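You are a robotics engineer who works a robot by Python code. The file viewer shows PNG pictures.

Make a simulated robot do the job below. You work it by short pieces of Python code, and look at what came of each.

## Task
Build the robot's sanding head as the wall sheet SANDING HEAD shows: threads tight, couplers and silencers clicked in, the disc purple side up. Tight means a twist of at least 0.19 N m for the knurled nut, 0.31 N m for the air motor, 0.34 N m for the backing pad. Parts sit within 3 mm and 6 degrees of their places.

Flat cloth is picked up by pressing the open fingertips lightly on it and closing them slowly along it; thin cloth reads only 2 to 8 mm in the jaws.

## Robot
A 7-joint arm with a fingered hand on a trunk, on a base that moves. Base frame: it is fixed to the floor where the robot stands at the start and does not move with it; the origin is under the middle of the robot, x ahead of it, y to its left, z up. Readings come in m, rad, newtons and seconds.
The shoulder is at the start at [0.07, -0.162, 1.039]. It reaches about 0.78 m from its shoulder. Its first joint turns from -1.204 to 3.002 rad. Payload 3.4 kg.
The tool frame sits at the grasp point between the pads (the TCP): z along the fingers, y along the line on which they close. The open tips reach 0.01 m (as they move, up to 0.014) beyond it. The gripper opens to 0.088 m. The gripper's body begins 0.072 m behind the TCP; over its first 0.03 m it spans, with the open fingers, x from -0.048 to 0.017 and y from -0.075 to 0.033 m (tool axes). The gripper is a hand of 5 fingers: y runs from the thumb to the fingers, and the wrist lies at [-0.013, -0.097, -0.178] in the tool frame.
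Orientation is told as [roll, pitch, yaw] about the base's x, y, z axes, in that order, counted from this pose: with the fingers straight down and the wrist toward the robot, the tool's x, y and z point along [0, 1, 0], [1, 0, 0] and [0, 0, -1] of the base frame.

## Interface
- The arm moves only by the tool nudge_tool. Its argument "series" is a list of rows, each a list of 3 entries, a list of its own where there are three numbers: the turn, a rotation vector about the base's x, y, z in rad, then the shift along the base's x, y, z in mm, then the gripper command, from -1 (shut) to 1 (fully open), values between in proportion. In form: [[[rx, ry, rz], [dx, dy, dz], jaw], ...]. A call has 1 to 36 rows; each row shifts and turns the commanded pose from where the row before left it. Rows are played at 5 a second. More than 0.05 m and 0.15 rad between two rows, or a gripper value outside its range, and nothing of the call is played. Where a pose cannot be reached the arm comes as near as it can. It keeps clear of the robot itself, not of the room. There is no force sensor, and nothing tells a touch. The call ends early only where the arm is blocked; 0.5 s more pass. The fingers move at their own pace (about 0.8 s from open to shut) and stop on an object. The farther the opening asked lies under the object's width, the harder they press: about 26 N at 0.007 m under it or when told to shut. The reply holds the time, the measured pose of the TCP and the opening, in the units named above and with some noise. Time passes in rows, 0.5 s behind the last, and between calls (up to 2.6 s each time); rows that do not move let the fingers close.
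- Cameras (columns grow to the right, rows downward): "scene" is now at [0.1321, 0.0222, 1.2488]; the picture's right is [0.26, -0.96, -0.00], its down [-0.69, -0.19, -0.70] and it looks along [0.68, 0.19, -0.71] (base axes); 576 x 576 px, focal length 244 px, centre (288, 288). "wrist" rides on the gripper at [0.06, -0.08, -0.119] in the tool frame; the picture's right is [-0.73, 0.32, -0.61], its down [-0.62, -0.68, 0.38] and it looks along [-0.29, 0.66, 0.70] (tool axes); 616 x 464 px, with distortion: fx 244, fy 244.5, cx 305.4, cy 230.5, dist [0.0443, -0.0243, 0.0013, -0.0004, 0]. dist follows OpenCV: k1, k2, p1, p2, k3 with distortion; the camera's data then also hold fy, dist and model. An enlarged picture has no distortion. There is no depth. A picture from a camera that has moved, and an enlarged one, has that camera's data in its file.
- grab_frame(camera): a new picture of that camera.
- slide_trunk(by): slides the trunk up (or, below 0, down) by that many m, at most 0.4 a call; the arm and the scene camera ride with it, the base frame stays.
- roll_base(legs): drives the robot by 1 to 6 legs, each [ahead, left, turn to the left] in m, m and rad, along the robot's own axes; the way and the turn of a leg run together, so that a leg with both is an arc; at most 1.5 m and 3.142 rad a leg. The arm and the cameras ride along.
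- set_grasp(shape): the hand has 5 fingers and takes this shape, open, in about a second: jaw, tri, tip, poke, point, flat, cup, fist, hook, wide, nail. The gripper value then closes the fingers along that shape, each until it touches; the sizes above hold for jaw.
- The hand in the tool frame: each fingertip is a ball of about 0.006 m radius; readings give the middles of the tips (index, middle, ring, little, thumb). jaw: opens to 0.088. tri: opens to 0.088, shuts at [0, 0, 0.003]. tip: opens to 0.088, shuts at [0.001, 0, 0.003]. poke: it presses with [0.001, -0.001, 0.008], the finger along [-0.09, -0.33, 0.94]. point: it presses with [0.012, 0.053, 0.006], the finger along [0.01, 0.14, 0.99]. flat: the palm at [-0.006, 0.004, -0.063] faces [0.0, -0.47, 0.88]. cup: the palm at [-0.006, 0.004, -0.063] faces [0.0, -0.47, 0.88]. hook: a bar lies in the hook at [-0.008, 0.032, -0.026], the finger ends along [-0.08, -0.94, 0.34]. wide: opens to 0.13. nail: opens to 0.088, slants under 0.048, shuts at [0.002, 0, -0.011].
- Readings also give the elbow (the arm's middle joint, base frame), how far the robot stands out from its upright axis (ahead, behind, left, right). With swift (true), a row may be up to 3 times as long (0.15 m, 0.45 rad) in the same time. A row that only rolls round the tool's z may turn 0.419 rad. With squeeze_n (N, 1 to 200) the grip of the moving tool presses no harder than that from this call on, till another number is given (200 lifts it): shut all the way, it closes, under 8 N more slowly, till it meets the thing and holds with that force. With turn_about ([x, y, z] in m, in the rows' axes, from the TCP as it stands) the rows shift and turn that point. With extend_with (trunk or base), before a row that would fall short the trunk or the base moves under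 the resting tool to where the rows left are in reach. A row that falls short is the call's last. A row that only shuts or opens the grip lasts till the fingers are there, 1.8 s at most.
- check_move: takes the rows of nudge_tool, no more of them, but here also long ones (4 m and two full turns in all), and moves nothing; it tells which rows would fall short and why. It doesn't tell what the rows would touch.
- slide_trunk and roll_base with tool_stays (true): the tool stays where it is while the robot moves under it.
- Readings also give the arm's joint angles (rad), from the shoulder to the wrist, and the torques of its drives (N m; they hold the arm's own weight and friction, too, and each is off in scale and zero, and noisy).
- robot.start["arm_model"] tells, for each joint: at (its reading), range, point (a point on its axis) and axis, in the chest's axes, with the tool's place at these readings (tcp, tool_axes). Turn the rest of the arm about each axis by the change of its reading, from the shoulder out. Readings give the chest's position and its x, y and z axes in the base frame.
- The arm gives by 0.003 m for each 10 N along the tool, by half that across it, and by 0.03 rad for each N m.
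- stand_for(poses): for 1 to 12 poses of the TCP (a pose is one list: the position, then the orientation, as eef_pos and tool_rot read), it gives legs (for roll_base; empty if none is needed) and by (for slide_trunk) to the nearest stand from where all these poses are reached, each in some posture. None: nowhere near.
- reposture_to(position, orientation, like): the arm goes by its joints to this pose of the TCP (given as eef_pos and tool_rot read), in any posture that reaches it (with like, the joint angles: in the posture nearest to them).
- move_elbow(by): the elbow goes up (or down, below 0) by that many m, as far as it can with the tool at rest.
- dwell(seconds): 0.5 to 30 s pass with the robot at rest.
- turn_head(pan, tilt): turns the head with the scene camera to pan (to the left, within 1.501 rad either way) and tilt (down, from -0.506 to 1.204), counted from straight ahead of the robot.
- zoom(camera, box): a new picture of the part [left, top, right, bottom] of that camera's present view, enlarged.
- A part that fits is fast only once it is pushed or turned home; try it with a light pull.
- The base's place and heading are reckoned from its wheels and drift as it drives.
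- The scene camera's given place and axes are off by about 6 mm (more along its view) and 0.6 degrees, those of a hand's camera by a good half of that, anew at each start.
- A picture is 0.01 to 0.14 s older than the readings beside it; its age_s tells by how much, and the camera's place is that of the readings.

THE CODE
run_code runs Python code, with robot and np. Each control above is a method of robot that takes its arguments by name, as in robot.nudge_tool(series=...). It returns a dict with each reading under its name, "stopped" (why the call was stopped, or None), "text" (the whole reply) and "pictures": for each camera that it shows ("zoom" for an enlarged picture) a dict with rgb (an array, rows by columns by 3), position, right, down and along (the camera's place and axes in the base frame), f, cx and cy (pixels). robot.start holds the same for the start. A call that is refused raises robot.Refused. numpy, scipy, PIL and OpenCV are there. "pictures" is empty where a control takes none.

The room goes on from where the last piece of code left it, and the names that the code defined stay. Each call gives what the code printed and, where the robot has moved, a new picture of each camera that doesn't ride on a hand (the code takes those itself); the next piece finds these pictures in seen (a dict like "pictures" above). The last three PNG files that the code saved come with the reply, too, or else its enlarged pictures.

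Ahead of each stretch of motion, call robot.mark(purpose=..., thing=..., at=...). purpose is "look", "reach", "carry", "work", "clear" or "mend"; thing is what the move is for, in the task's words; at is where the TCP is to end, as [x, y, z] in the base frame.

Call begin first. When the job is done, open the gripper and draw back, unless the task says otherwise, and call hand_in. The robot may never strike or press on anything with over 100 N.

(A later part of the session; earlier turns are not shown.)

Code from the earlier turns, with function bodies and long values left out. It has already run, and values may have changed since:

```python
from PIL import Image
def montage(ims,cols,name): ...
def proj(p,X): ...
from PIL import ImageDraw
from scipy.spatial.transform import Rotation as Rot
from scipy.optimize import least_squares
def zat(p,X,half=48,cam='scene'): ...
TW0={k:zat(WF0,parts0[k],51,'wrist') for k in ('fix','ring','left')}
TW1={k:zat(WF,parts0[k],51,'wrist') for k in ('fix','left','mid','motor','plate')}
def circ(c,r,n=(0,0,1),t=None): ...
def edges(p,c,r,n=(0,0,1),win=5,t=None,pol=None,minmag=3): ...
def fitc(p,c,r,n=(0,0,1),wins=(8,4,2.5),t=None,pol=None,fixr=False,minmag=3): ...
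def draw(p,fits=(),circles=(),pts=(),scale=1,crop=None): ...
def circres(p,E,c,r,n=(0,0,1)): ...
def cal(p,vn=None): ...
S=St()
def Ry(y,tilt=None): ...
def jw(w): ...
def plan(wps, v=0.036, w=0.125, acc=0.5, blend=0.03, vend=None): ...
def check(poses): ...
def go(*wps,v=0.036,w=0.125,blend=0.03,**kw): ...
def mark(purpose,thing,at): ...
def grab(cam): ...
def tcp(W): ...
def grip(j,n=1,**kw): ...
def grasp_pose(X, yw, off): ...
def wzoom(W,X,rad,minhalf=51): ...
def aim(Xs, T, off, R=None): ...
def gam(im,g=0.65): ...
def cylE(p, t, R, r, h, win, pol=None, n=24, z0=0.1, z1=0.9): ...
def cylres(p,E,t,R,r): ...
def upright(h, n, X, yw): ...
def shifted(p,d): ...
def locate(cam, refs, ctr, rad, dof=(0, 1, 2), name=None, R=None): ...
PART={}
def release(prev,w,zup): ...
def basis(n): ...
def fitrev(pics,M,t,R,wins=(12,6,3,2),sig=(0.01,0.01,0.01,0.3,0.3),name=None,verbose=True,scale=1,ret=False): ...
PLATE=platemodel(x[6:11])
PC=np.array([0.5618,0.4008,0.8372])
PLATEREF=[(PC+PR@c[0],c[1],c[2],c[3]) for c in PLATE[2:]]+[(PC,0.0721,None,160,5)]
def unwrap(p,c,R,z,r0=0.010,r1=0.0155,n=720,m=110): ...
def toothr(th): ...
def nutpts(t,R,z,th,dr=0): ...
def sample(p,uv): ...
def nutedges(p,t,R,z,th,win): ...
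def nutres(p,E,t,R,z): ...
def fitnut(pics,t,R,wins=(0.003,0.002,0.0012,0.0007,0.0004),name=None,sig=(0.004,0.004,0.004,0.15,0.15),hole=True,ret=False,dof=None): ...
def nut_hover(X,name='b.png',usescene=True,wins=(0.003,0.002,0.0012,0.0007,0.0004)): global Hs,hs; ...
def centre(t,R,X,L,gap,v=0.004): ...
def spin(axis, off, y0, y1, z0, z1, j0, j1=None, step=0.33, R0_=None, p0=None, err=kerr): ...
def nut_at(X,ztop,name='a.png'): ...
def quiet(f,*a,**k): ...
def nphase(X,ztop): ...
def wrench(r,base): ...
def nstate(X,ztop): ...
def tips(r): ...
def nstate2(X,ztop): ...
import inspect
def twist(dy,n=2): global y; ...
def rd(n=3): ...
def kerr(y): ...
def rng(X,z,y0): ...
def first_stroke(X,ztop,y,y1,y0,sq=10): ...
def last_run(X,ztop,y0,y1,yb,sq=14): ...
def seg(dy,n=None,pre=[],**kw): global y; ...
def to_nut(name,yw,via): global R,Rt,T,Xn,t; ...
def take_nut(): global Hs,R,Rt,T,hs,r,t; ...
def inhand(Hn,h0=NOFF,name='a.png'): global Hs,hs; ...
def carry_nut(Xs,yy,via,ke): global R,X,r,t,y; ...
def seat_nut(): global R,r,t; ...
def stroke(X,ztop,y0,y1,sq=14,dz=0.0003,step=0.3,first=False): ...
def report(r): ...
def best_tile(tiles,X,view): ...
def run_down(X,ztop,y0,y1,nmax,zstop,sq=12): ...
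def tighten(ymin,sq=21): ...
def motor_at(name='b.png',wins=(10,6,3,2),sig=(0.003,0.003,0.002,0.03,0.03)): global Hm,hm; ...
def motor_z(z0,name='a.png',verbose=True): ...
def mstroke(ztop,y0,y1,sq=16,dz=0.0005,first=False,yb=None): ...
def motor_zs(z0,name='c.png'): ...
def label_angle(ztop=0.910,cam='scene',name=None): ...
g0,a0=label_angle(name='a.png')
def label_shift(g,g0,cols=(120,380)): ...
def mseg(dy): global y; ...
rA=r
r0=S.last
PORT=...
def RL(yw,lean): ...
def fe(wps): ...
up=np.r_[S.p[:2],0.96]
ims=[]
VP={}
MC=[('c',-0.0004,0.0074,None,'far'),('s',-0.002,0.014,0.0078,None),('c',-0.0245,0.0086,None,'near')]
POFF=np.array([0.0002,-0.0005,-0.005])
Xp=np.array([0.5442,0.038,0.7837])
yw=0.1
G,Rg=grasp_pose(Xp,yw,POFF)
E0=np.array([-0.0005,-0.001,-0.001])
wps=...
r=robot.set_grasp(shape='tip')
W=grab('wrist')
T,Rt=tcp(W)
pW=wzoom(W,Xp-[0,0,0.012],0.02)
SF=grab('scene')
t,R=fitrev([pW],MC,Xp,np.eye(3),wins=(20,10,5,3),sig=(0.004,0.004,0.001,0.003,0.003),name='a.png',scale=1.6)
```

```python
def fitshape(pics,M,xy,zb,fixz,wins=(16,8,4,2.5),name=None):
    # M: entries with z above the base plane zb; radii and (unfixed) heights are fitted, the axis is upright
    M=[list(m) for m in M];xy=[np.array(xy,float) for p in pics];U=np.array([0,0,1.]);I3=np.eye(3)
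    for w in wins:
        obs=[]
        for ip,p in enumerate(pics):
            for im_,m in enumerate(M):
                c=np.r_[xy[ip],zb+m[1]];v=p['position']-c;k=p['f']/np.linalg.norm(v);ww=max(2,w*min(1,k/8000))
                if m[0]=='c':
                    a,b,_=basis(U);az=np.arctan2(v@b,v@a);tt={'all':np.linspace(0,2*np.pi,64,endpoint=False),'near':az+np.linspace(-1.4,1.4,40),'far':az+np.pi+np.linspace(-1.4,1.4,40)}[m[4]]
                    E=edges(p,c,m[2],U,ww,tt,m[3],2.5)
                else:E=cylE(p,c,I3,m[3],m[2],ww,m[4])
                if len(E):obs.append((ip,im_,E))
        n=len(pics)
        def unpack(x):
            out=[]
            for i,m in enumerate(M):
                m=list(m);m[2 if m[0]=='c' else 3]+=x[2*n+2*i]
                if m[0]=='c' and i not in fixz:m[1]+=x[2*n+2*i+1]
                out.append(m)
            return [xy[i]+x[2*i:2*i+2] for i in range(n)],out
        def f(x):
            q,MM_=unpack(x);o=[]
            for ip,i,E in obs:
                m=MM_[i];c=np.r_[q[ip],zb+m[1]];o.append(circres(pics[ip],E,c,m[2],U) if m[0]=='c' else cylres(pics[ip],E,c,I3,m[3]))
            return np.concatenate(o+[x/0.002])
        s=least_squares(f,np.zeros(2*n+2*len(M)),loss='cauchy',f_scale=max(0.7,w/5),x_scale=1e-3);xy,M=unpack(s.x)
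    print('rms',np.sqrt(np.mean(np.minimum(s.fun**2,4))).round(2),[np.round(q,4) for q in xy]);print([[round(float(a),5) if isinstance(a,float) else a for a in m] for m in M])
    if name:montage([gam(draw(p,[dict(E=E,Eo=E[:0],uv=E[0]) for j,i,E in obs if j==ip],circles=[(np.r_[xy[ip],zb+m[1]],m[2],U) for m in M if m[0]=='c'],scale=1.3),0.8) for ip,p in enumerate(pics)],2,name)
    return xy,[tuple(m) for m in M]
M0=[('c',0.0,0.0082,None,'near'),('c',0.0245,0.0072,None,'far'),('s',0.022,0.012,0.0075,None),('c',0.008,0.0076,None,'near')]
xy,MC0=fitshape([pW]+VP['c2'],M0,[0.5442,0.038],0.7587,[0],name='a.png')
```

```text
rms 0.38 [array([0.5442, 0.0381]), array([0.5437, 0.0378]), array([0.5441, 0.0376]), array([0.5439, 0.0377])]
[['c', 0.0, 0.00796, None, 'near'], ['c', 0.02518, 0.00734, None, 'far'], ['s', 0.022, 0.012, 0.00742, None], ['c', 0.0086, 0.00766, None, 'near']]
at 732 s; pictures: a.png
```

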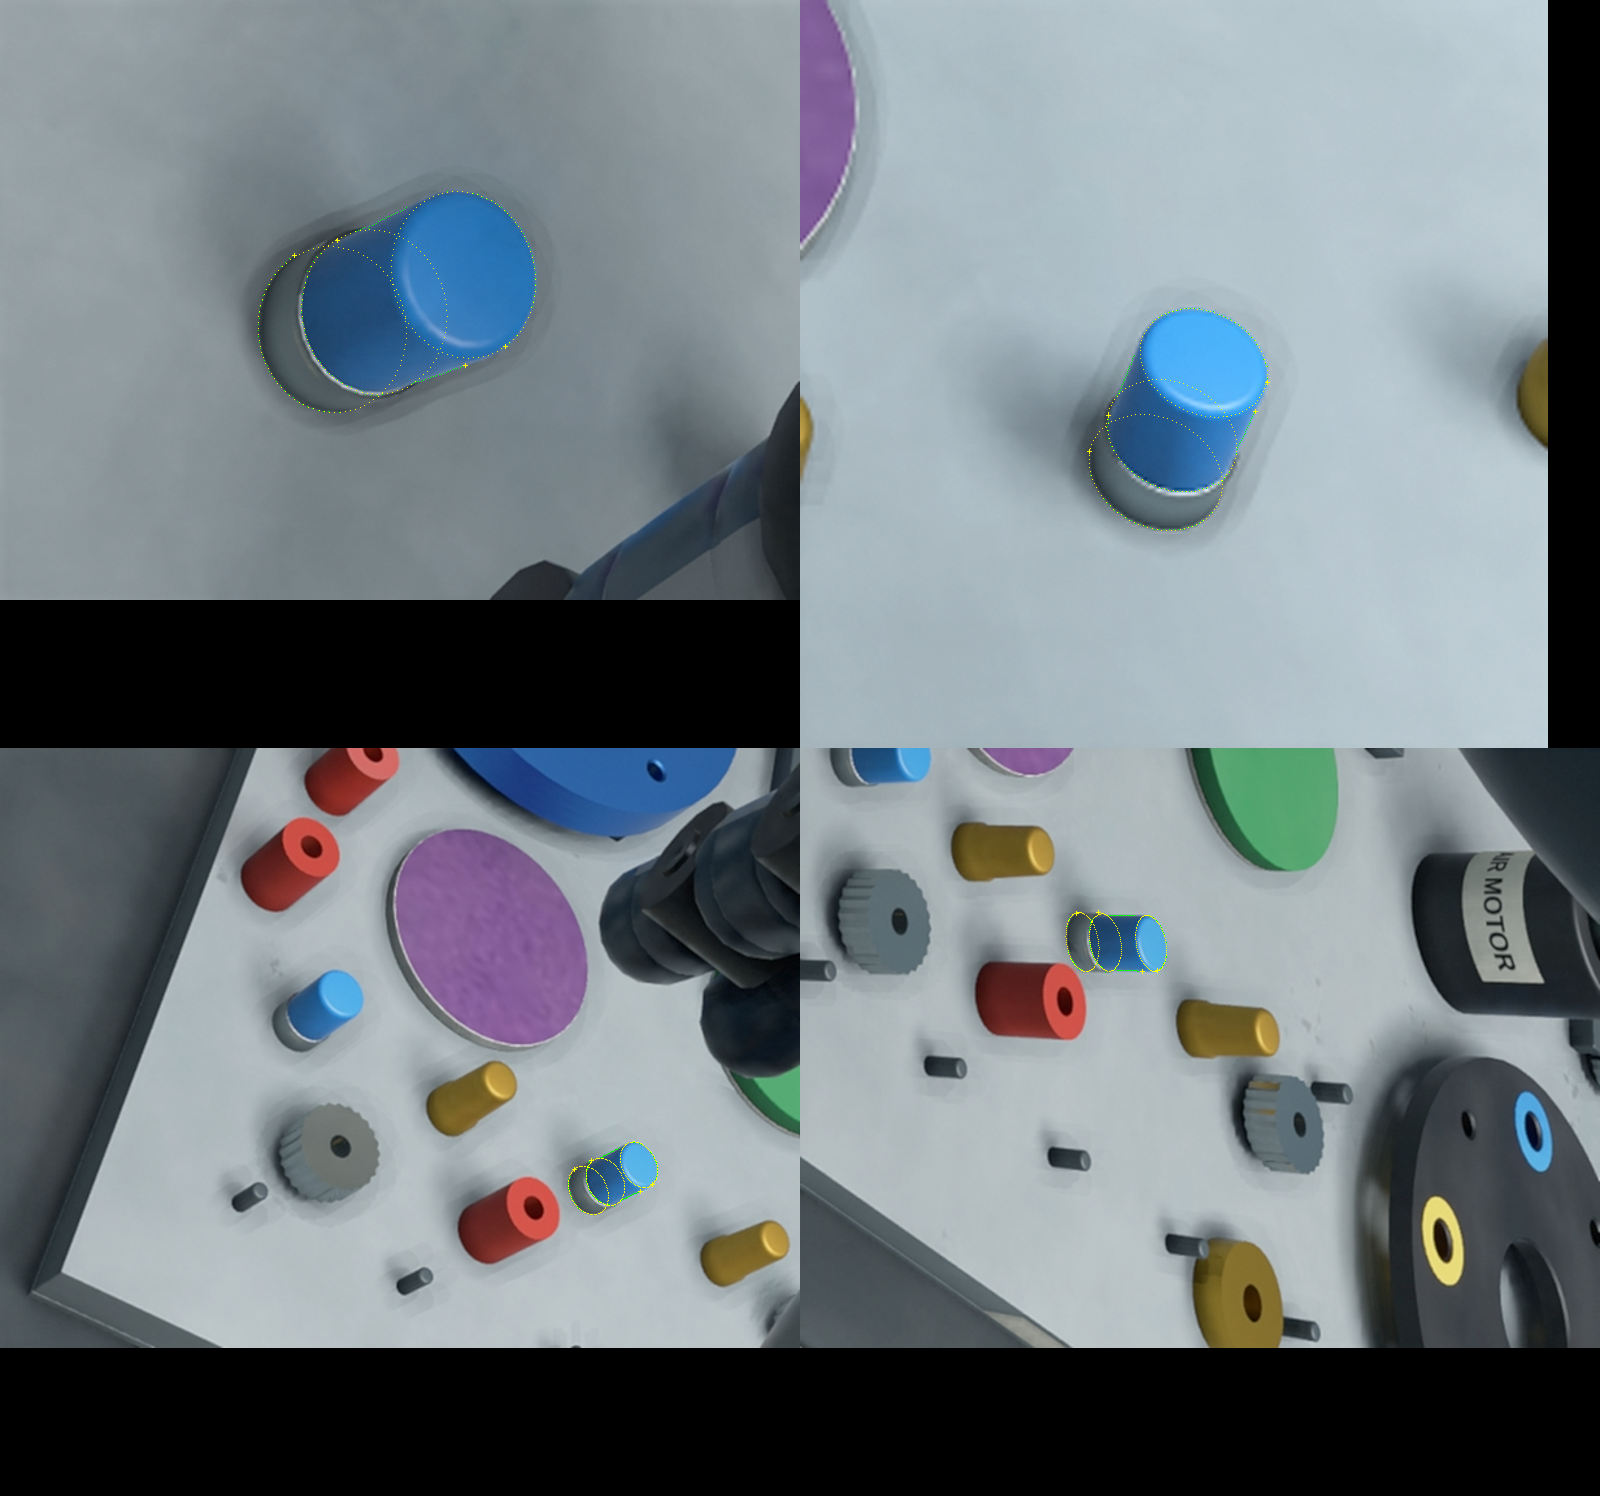

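```python
MC=MC0
M1=[('c',0.0,0.0078,None,'near'),('c',0.0262,0.006,None,'far'),('s',0.024,0.005,0.0063,None),('s',0.018,0.005,0.0068,None),('s',0.013,0.004,0.0072,None),('s',0.006,0.004,0.0082,None)]
pWs=wzoom(W,np.array(PART['s1'])-[0,0,0.012],0.02)
xys,MS=fitshape([pWs]+VP['s1'],M1,PART['s1'][:2],0.7587,[0],name='b.png')
POFF=np.array([0.0,-0.0005,0.020])
tb=np.r_[xy[0],0.7587];P=aim(tb,T,POFF,Rt)
r=go((P+[0,0,0.02],None,jw(0.03)),(P+[0,0,0.012],),v=0.006,blend=0.002)
def pin_in_hand(M,h0,R0,name='a.png',sig=(0.003,0.003,0.0015,0.05,0.05),wins=(14,8,4,2.5)):
    W=grab('wrist');T,Rt=tcp(W);t=T+Rt@h0;pW=wzoom(W,t+0.012*R0[:,2],0.02)
    t,R=fitrev([pW],M,t,R0,wins=wins,sig=sig,name=name,scale=1.3);h=Rt.T@(t-T);print('in hand',np.round(h*1000,1),np.round(np.array(S.last['fingertips'])[[0,4]]*1000,1).tolist());return t,R,h,Rt
t,R,h,Rt=pin_in_hand(MC,POFF+[0,0,0.012],np.eye(3),sig=(0.003,0.003,0.0008,0.002,0.002))
```

```text
rms 0.35 [array([0.5334, 0.0923]), array([0.5328, 0.0918]), array([0.5331, 0.0916]), array([0.5332, 0.0916])]
[['c', 0.0, 0.00796, None, 'near'], ['c', 0.02682, 0.00643, None, 'far'], ['s', 0.024, 0.005, 0.0067, None], ['s', 0.018, 0.005, 0.00689, None], ['s', 0.013, 0.004, 0.00706, None], ['s', 0.006, 0.004, 0.008, None]]
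t 733.7 pos [0.5447 0.04   0.7891] rot [0.004, -0.001, 0.096] w 0.0271 | err mm [ 1.3  1.1 -0.5] mrad [ 4. -1. -4.] stopped None
   q [1.503, 1.316, -2.066, 2.262, -2.684, 1.009, -1.618] tq [5.31, 0.96, 5.28, 2.15, -0.48, 0.02, 0.0] chest z 1.1014
  fit t [0.5427 0.0378 0.7591] axis deg [-0.36  0.2  57.29] rms 0.49 n 151 / 151
in hand [-0.2 -0.4 29.7] [[-0.1, 19.8, 2.4], [0.6, -20.5, 1.6]]
at 734 s; pictures: scene, b.png, a.png
```

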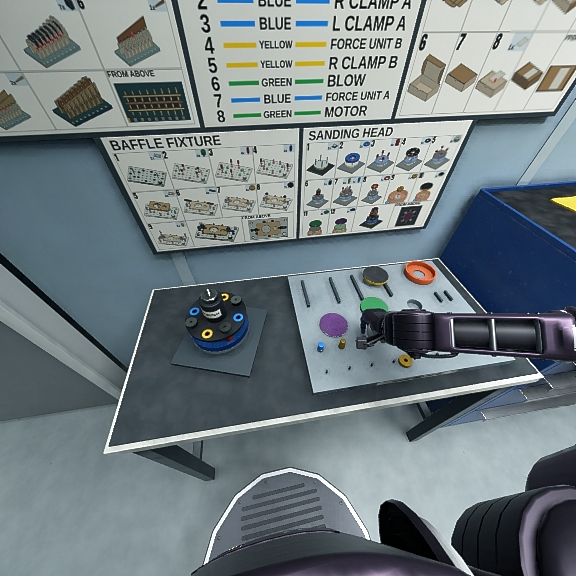

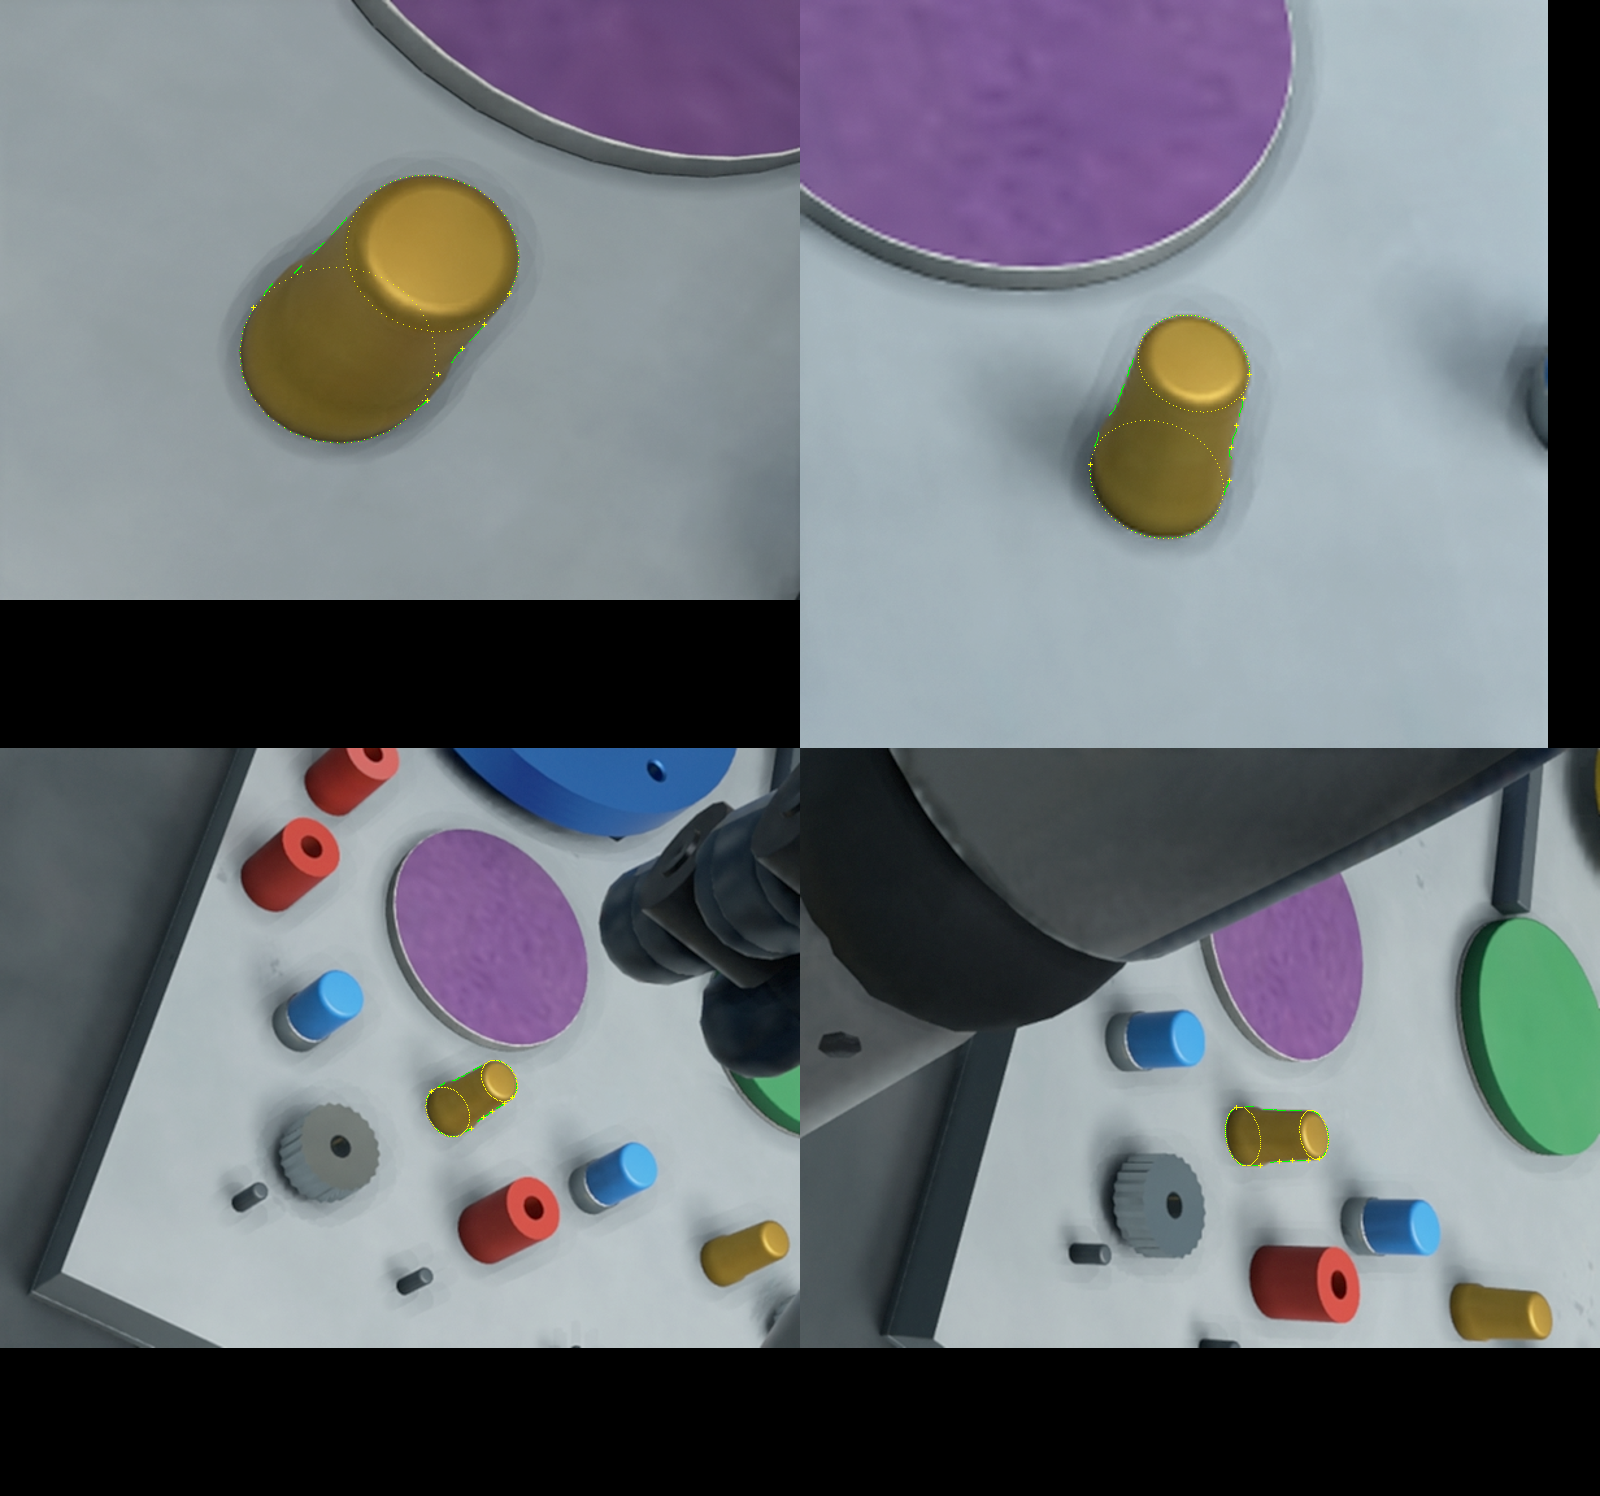

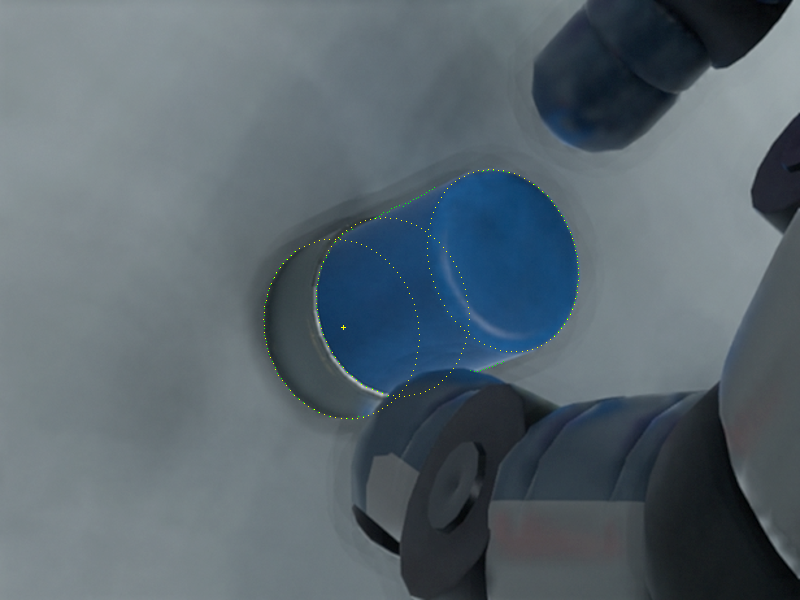

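```python
POFF=np.array([0.0002,-0.0005,0.020])
P=S.p+Rt@(h-POFF);go((P,),v=0.005,quiet=True)
r=grip(-1,squeeze_n=6)
t,R,h,Rt=pin_in_hand(MC,POFF,np.eye(3),'b.png')
mark('carry','coupler',PORT['BR']+[0,0,0.021])
r=go((S.p+[0,0,0.024],),v=0.005)
t,R,h,Rt=pin_in_hand(MC,h,R,'a.png');hp,Hp=h,Rt.T@R
SF=grab('scene');gam(Image.fromarray(zat(SF,t,14)['rgb']),0.8).save('c.png')
```

```text
t 736.6 pos [0.5454 0.0376 0.7797] rot [0.004, -0.001, 0.096] w 0.0098 | err mm [ 1.8 -0.9 -0.2] mrad [ 4. -1. -4.] stopped None
   q [1.475, 1.304, -2.072, 2.243, -2.717, 0.993, -1.595] tq [4.73, 0.14, 5.16, 1.79, -0.43, -0.03, -0.03] chest z 1.1014
  fit t [0.5423 0.0383 0.7601] axis deg [-1.24  1.11 57.27] rms 0.41 n 130 / 135
in hand [ 0.9 -1.6 19.8] [[1.4, 9.5, 3.9], [-0.3, -13.1, 1.5]]
t 738.7 pos [0.5445 0.0376 0.8038] rot [0.004, -0.001, 0.096] w 0.0091 | err mm [ 0.9 -0.9 -0.1] mrad [ 4. -1. -4.] stopped None
   q [1.532, 1.34, -2.04, 2.285, -2.625, 1.03, -1.667] tq [5.11, -0.36, 5.62, 1.87, -0.39, 0.07, -0.05] chest z 1.1014
  fit t [0.5418 0.0403 0.783 ] axis deg [ 0.82  0.86 57.28] rms 0.53 n 128 / 136
in hand [ 1.6 -2.2 19.6] [[1.4, 9.5, 3.9], [-0.3, -13.1, 1.5]]
at 739 s; pictures: scene, b.png, a.png, c.png
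```

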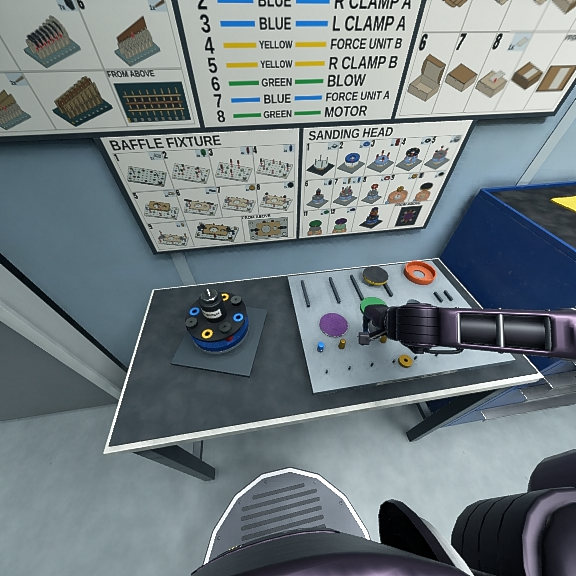

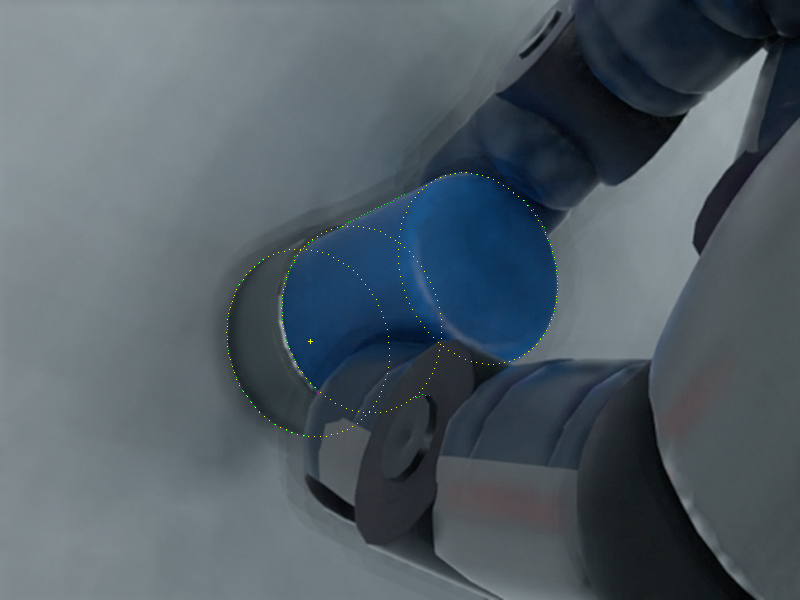

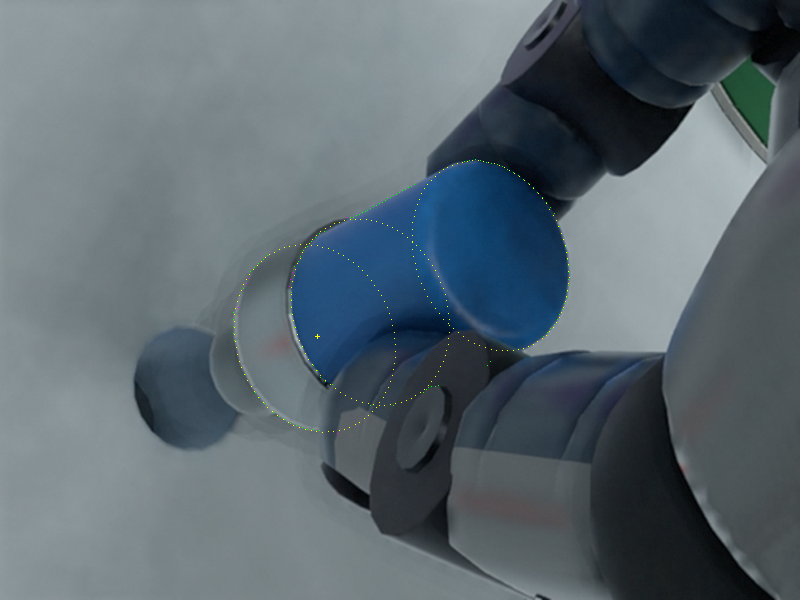

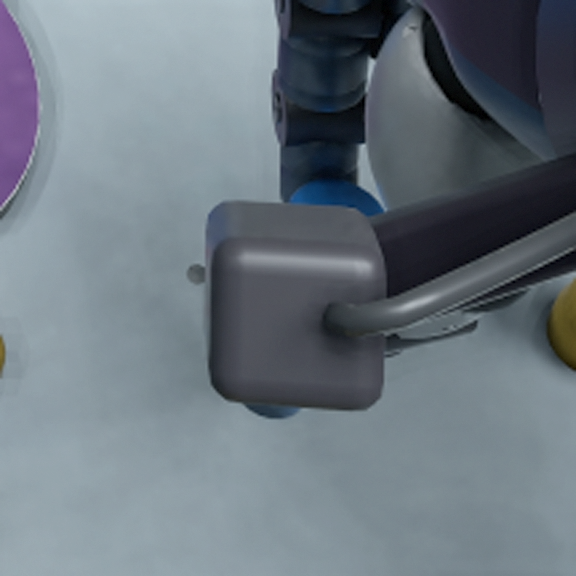

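```python
W=grab('wrist');pW=wzoom(W,t,0.02);t,R=fitrev([pW],MC,t,R,wins=(6,3,2),sig=(0.003,0.003,0.001,0.02,0.02))
a_,b_,_=basis(R[:,2]);v=pW['position']-t;az=np.arctan2(v@b_,v@a_)
E=edges(pW,t-0.0115*R[:,2],0.005,R[:,2],14,az+np.linspace(-1.1,1.1,30),None,2)
s=least_squares(lambda x:circres(pW,E,t-x[0]*R[:,2],x[1],R[:,2]),[0.0115,0.005],loss='cauchy',x_scale=1e-3);print('pin',s.x,len(E),np.std(s.fun))
gam(draw(pW,[dict(E=E,Eo=E[:0],uv=E[0])],circles=[(t-s.x[0]*R[:,2],s.x[1],R[:,2])],scale=1.3),0.8).save('c.png')
PL=0.012;PZ=0.0006
X=PORT['BR']+[0,0,PZ];y=-0.12
Ph,Rh=upright(hp,Hp[:,2],X+[0,0,PL+0.008],y);Ph=Ph-np.array([0.0005,-0.001,-0.0005])
p0=S.p.copy();wps=[(p0+[0,0.02,0.05],),([0.548,0.24,0.895],Rh),(Ph+[-0.003,-0.03,0.015],),(Ph,)]
print(check(plan(wps,v=0.028)))
r=go(*wps,v=0.028,blend=0.02)
def pin_at(M,X,name='b.png',wins=(12,6,3,2),sig=(0.002,0.002,0.001,0.05,0.05),scene=True,upd=True):
    global hp,Hp
    W=grab('wrist');T0_,Rt=tcp(W)
    refs=[q for q in PLATEREF]
    W,dW=locate('wrist',refs,PC,0.075);SF,dS=locate('scene',refs,PC,0.075,dof=(0,1))
    T,Rt=tcp(W);T=T+dW;t=T+Rt@hp;R=Rt@Hp
    pW=shifted(wzoom(W,t-dW,0.028),dW);pS=shifted(cal(zat(SF,t,16)),dS)
    t,R,ims=fitrev([pW],M,t,R,wins=wins,sig=sig,ret=True,scale=1.3,verbose=True)
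    f=fitc(pW,X,0.0115,wins=(8,4,2.5),fixr=True,pol=(0,-1,-1) if M is MCP else (-1,-1,0))
    ims.append(gam(draw(pS,circles=[(t+m[1]*R[:,2],m[2],R[:,2]) for m in M if m[0]=='c'],scale=1.3),0.8))
    for im,p in zip(ims,(pW,pS)):
        d=ImageDraw.Draw(im)
        for rr in (0.0058,0.0115):
            for u,v in (proj(p,circ(X,rr))+.5)*1.3-.5:d.point((u,v),fill=(255,0,0))
    montage(ims,2,name)
    if upd:hp,Hp=Rt.T@(t-T),Rt.T@R
    print('  cam',np.round(dW*1000,1),'true-cmd',np.round((T-S.p)*1000,1),'ring seen off',None if not f else (np.round((f['c']-X)*1000,2),f['n']))
    print('  pin tip - port mm',np.round((t-PL*R[:,2]-X)*1000,2),'shoulder gap',round((t-X)[2]*1000,2),'in hand',np.round(Rt.T@(t-T)*1000,1))
    return t,R
MCP=MC+[('c',-s.x[0],s.x[1],None,'near')]
t,R=pin_at(MCP,X)
```

```text
fit t [0.5418 0.0403 0.783 ] axis deg [ 0.78  0.96 57.28] rms 0.46 n 126 / 128
pin [0.0104 0.0046] 30 2.6537166634354765
None
t 742.5 pos [0.5566 0.3442 0.8773] rot [0.017, -0.014, -0.122] w 0.008 | err mm [ 0.1 -0.9 -0.6] mrad [ 0.  3. -2.] stopped None
   q [1.976, 0.087, -2.204, 1.848, -1.944, 1.227, -0.916] tq [9.36, 1.72, 4.68, -1.56, -0.5, 0.3, 0.04] chest z 1.0981
  fit t [0.5565 0.3471 0.8567] axis deg [-0.68 -0.18 57.29] rms 0.38 n 167 / 171
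  cam [0.3 0.9 0.1] true-cmd [ 1.2 -0.8 -0.8] ring seen off (array([-0.53, -0.3 ,  0.  ]), 69)
  pin tip - port mm [1.32 0.97 6.94] shoulder gap 18.94 in hand [ 2.3 -1.7 20.4]
at 743 s; pictures: scene, c.png, b.png
```

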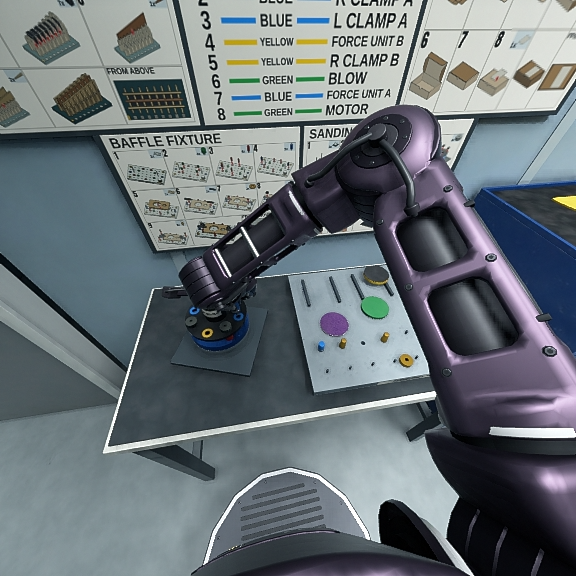

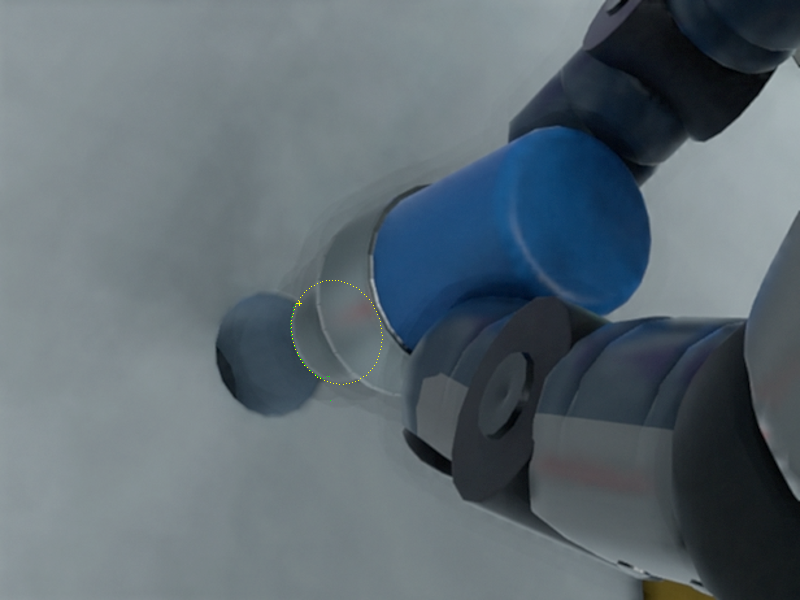

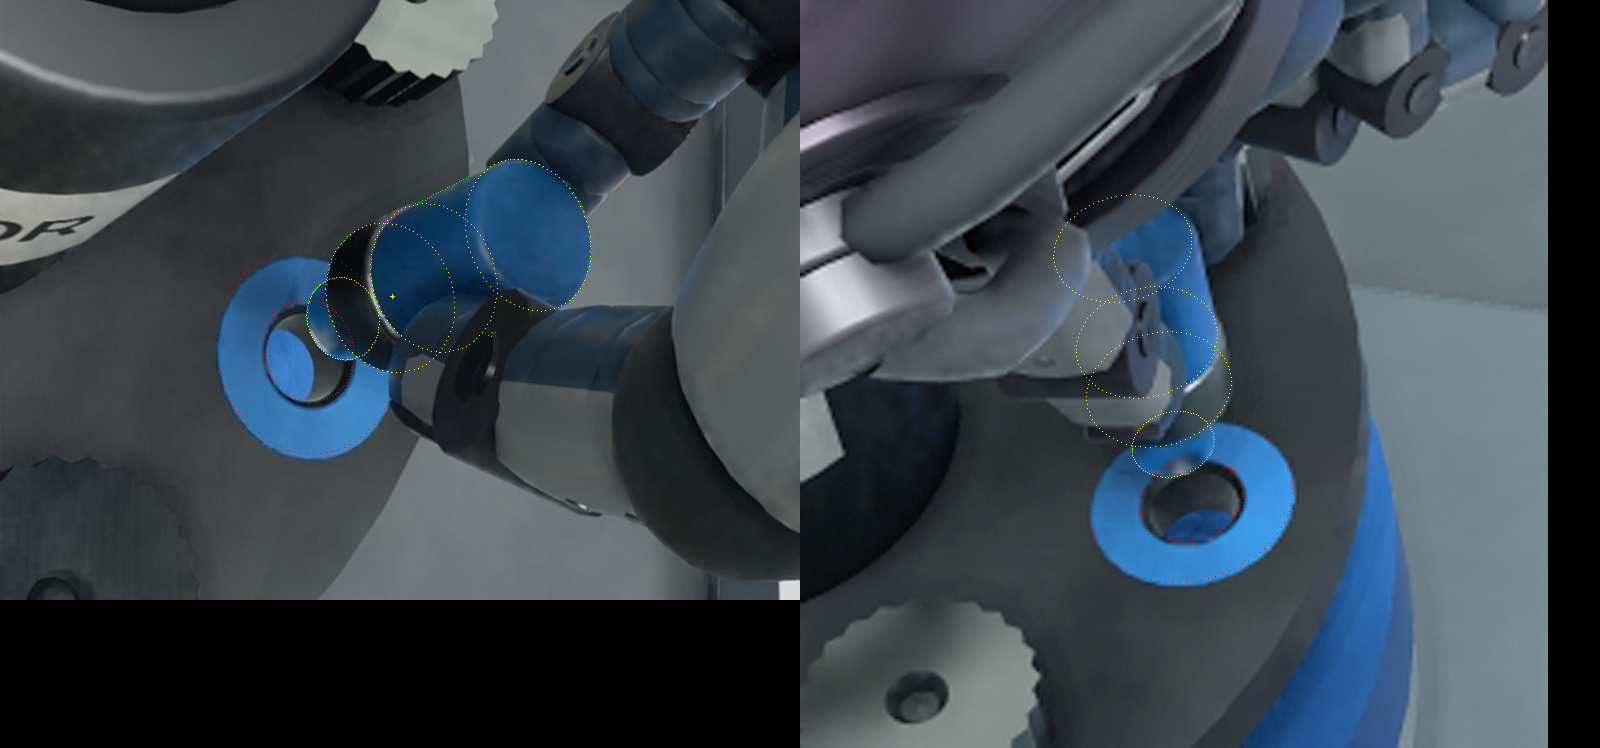

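```python
PL=0.0112
def pin_at(M,X,name='b.png',wins=(12,6,3,2),sig=(0.002,0.002,0.001,0.05,0.05),upd=True):
    # part and port ring in the same hand-camera picture; the picture is shifted so that the ring lies at X
    global hp,Hp
    W,dW=locate('wrist',PLATEREF,PC,0.075);SF,dS=locate('scene',PLATEREF,PC,0.075,dof=(0,1))
    T,Rt=tcp(W);t=T+dW+Rt@hp;R=Rt@Hp;p0=wzoom(W,t-dW,0.028);pol=(0,-1,-1) if M is MCP else (-1,-1,0)
    f=fitc(shifted(p0,dW),X,0.0115,wins=(10,5,2.5),fixr=True,pol=pol);ro=f['c']-X if f and f['n']>25 and np.linalg.norm(f['c']-X)<0.002 else np.zeros(3)
    dW=dW-ro;T=T+dW;t=T+Rt@hp;pW=shifted(p0,dW);pS=shifted(cal(zat(SF,t,16)),dS)
    t,R,ims=fitrev([pW],M,t,R,wins=wins,sig=sig,ret=True,scale=1.3,verbose=True)
    ims.append(gam(draw(pS,circles=[(t+m[1]*R[:,2],m[2],R[:,2]) for m in M if m[0]=='c'],scale=1.3),0.8))
    for im,p in zip(ims,(pW,pS)):
        d=ImageDraw.Draw(im)
        for rr in (0.0058,0.0115):
            for u,v in (proj(p,circ(X,rr))+.5)*1.3-.5:d.point((u,v),fill=(255,0,0))
    montage(ims,2,name)
    if upd:hp,Hp=Rt.T@(t-T),Rt.T@R
    print('  cam',np.round(dW*1000,1),'true-cmd',np.round((T-S.p)*1000,1),'ring off',np.round(ro*1000,2),f and f['n'])
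    print('  pin tip - port mm',np.round((t-PL*R[:,2]-X)*1000,2),'shoulder gap',round((t-X)[2]*1000,2),'in hand',np.round(Rt.T@(t-T)*1000,1))
    return t,R
t,R=pin_at(MCP,X)
def pin_centre(t,R,X,gap,k=0.8):
    b=t-PL*R[:,2];Xa=X+(1-k)*np.r_[(b-X)[:2],0];R_=Rot.from_rotvec(0.4*np.cross(R[:,2],[0,0,1])).as_matrix()@R
    return centre(b+PL*R_[:,2],R_,Xa,PL,gap)
r=pin_centre(t,R,X,0.0018)
t,R=pin_at(MCP,X)
```

```text
fit t [0.557  0.3474 0.8567] axis deg [-0.72 -0.14 57.29] rms 0.39 n 165 / 166
  cam [0.8 1.2 0.1] true-cmd [ 1.7 -0.5 -0.8] ring off [-0.53 -0.27  0.  ] 70
  pin tip - port mm [1.83 1.26 7.74] shoulder gap 18.94 in hand [ 2.3 -1.7 20.3]
t 743.6 pos [0.5566 0.3427 0.8715] rot [0.017, -0.014, -0.122] w 0.008 | err mm [ 1.4 -1.4 -0.4] mrad [ 2. -5. -2.] stopped None
   q [1.962, 0.084, -2.213, 1.852, -1.96, 1.225, -0.901] tq [9.23, 0.66, 4.71, -2.01, -0.48, 0.32, 0.05] chest z 1.0981
  fit t [0.5559 0.3462 0.8506] axis deg [-1.03 -0.14 57.29] rms 0.46 n 164 / 164
  cam [0.4 0.3 0.6] true-cmd [ 1.8 -0.8 -1. ] ring off [-0.48 -0.27  0.  ] 59
  pin tip - port mm [0.81 0.01 1.62] shoulder gap 12.81 in hand [ 2.3 -1.7 20.3]
at 744 s; pictures: scene, b.png
```

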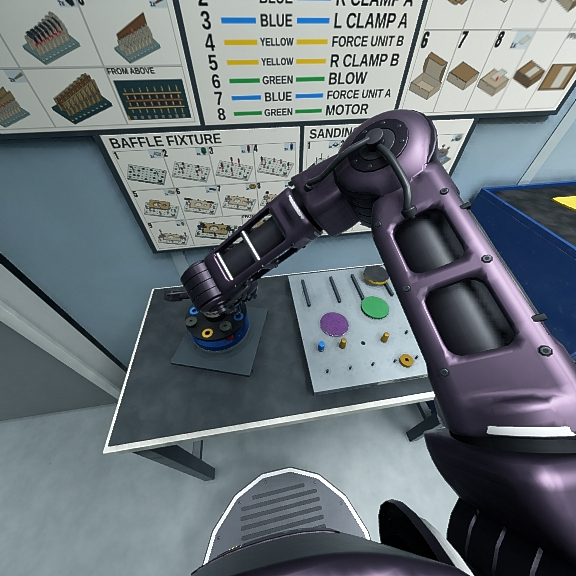

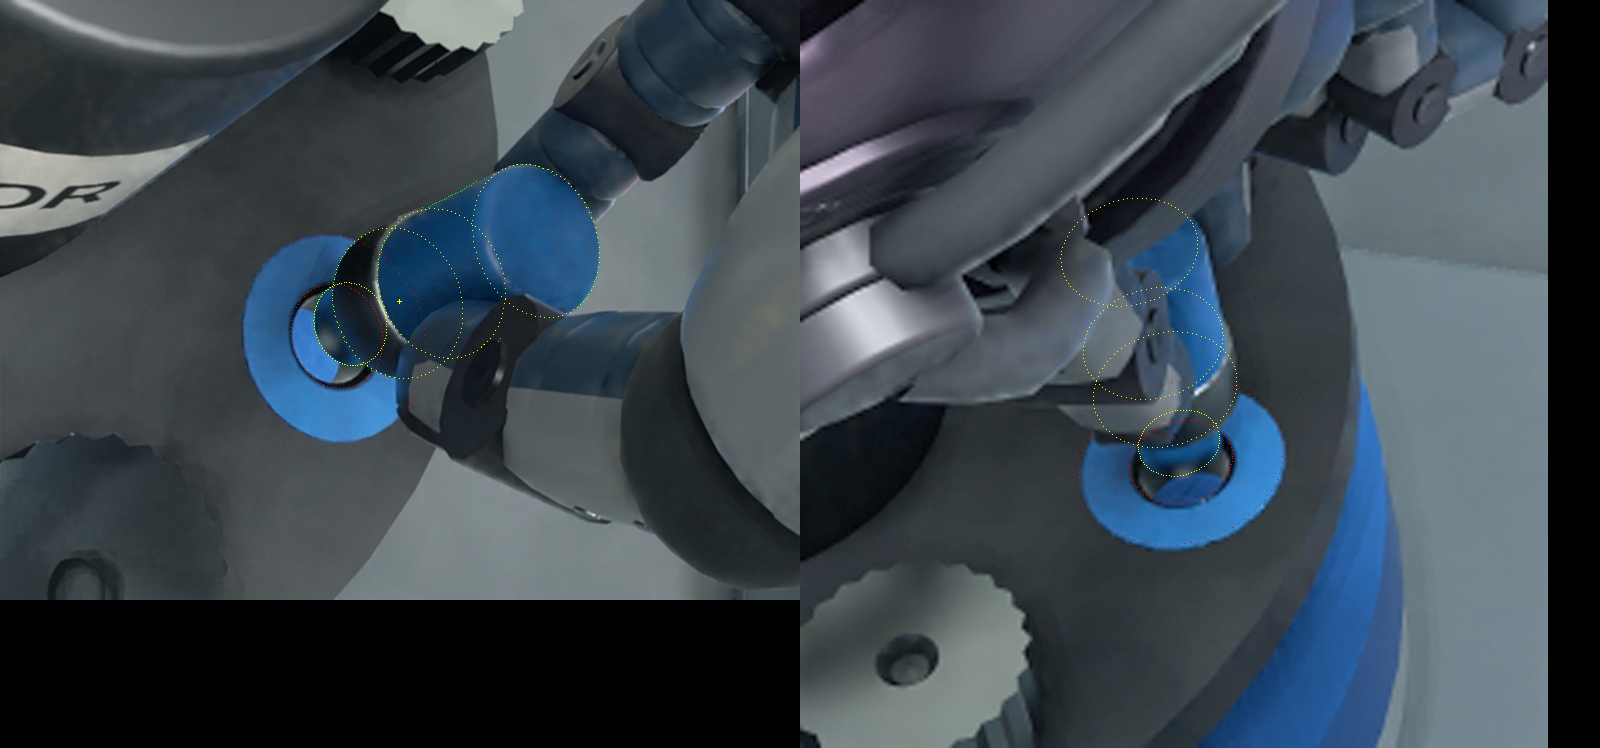

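```python
tq0=r['joint torques']
r=go((S.p+[-0.0007,0,-0.001],),(S.p+[-0.0007,0,-0.0065],),v=0.003,blend=0.0005)
t,R=pin_at(MC_:=MCP,X,'a.png');print(wrench(r,tq0))
if (t-X)[2]<0.0075:
    r=go((S.p+[0,0,-(t-X)[2]-0.0005],),v=0.003)
    t,R=pin_at(MCP,X,'b.png');print(wrench(r,tq0))
```

```text
t 745.1 pos [0.5554 0.343  0.8645] rot [0.017, -0.014, -0.122] w 0.008 | err mm [ 0.9 -1.1 -0.9] mrad [ 2. -5. -2.] stopped None
   q [1.95, 0.08, -2.218, 1.85, -1.974, 1.225, -0.888] tq [9.29, 0.67, 4.78, -1.53, -0.42, 0.27, 0.0] chest z 1.0981
  fit t [0.5542 0.3464 0.8465] axis deg [-2.13  3.83 57.13] rms 0.56 n 150 / 156
  cam [ 0.6 -0.5  1.1] true-cmd [ 1.8 -0.7 -0.5] ring off [-0.43 -0.33  0.  ] 52
  pin tip - port mm [-0.68 -0.52 -2.48] shoulder gap 8.68 in hand [ 2.4 -2.7 18.4]
(array([-0.3, -0.8, -0.4]), np.float64(-0.05))
at 745 s; pictures: scene, a.png
```

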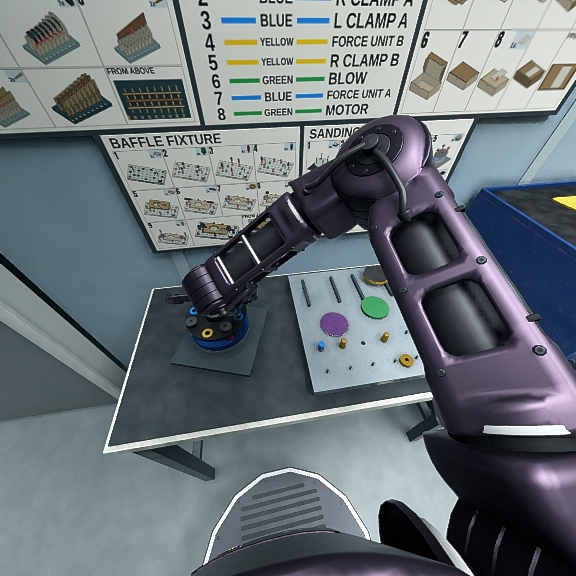

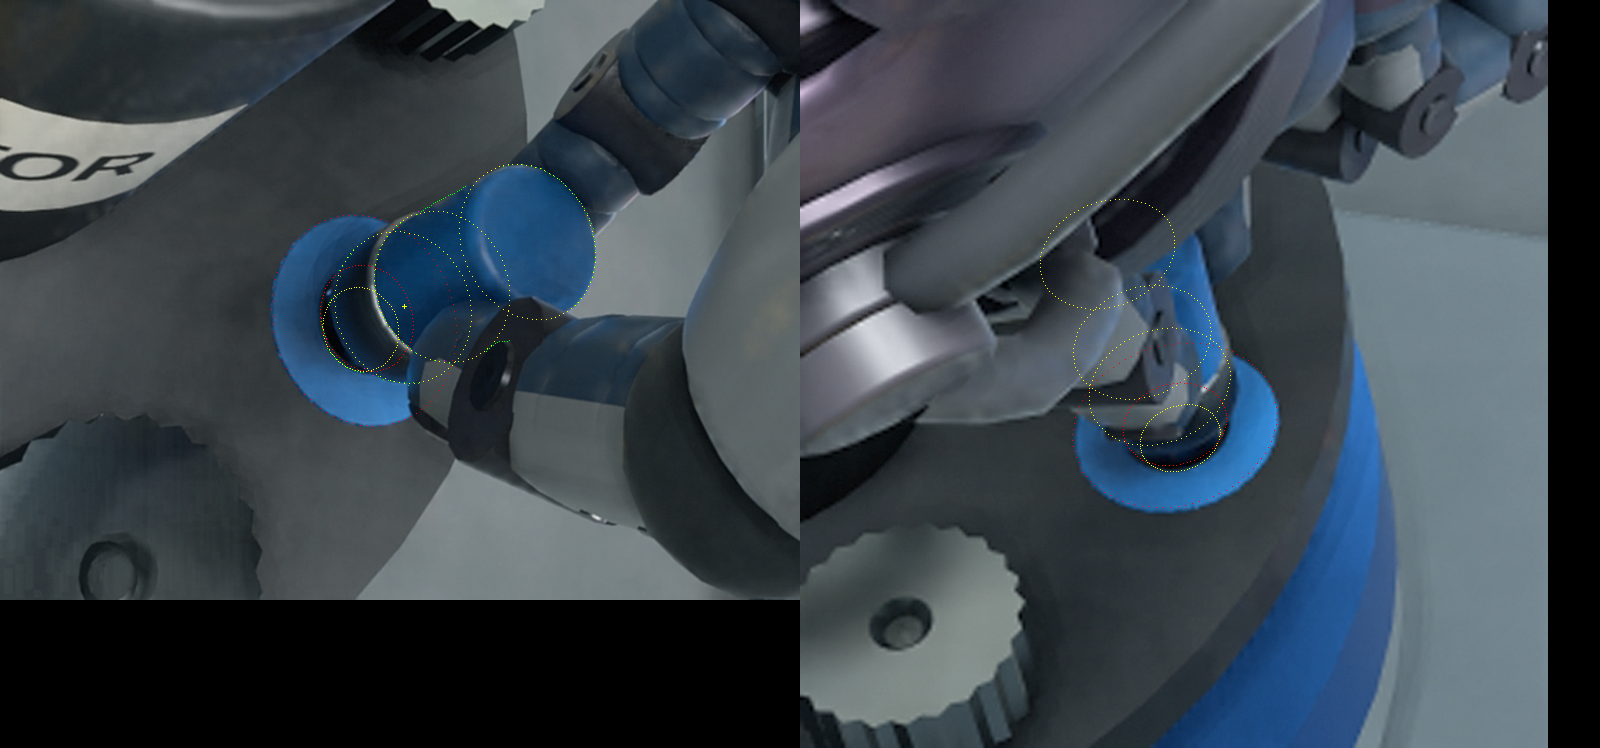

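```python
src=inspect.getsource(pin_at).replace("pol=(0,-1,-1) if M is MCP else (-1,-1,0)","pol=(0,-1,-1) if BLUE else (-1,-1,0)");exec(src);BLUE=True
hp=np.array([0.0023,-0.0017,0.0203]);Hp=S.R.T.copy()
t,R=pin_at(MC,X,'a.png')
if (t-X)[2]<0.0078:
    r=go((S.p+[0,0,-(t-X)[2]-0.0005],),v=0.003)
    t,R=pin_at(MC,X,'b.png');print(wrench(r,tq0))
```

```text
fit t [0.5547 0.3462 0.8445] axis deg [ 0.26  1.04 57.29] rms 0.5 n 129 / 132
  cam [ 0.6 -0.5  1.1] true-cmd [ 1.9 -0.7 -0.5] ring off [-0.48 -0.3   0.  ] 55
  pin tip - port mm [-0.66 -0.15 -4.51] shoulder gap 6.69 in hand [ 2.2 -2.3 20.4]
t 746.3 pos [0.5553 0.3416 0.8588] rot [0.018, -0.013, -0.122] w 0.0074 | err mm [ 0.8 -2.5  0.6] mrad [ 3. -4. -2.] stopped None
   q [1.934, 0.077, -2.227, 1.848, -1.99, 1.223, -0.876] tq [8.37, 1.42, 4.2, -0.8, -0.29, 0.17, -0.01] chest z 1.0981
  fit t [0.5547 0.3462 0.8392] axis deg [-0.51  0.04 57.29] rms 0.46 n 135 / 137
  cam [1.  0.9 0.8] true-cmd [ 1.8 -1.2  0.5] ring off [-0.46 -0.35  0.  ] 54
  pin tip - port mm [-0.54  0.01 -9.79] shoulder gap 1.41 in hand [ 2.7 -2.3 19.6]
(array([-0.5, -0.4,  2. ]), np.float64(-0.05))
at 746 s; pictures: scene, a.png, b.png
```

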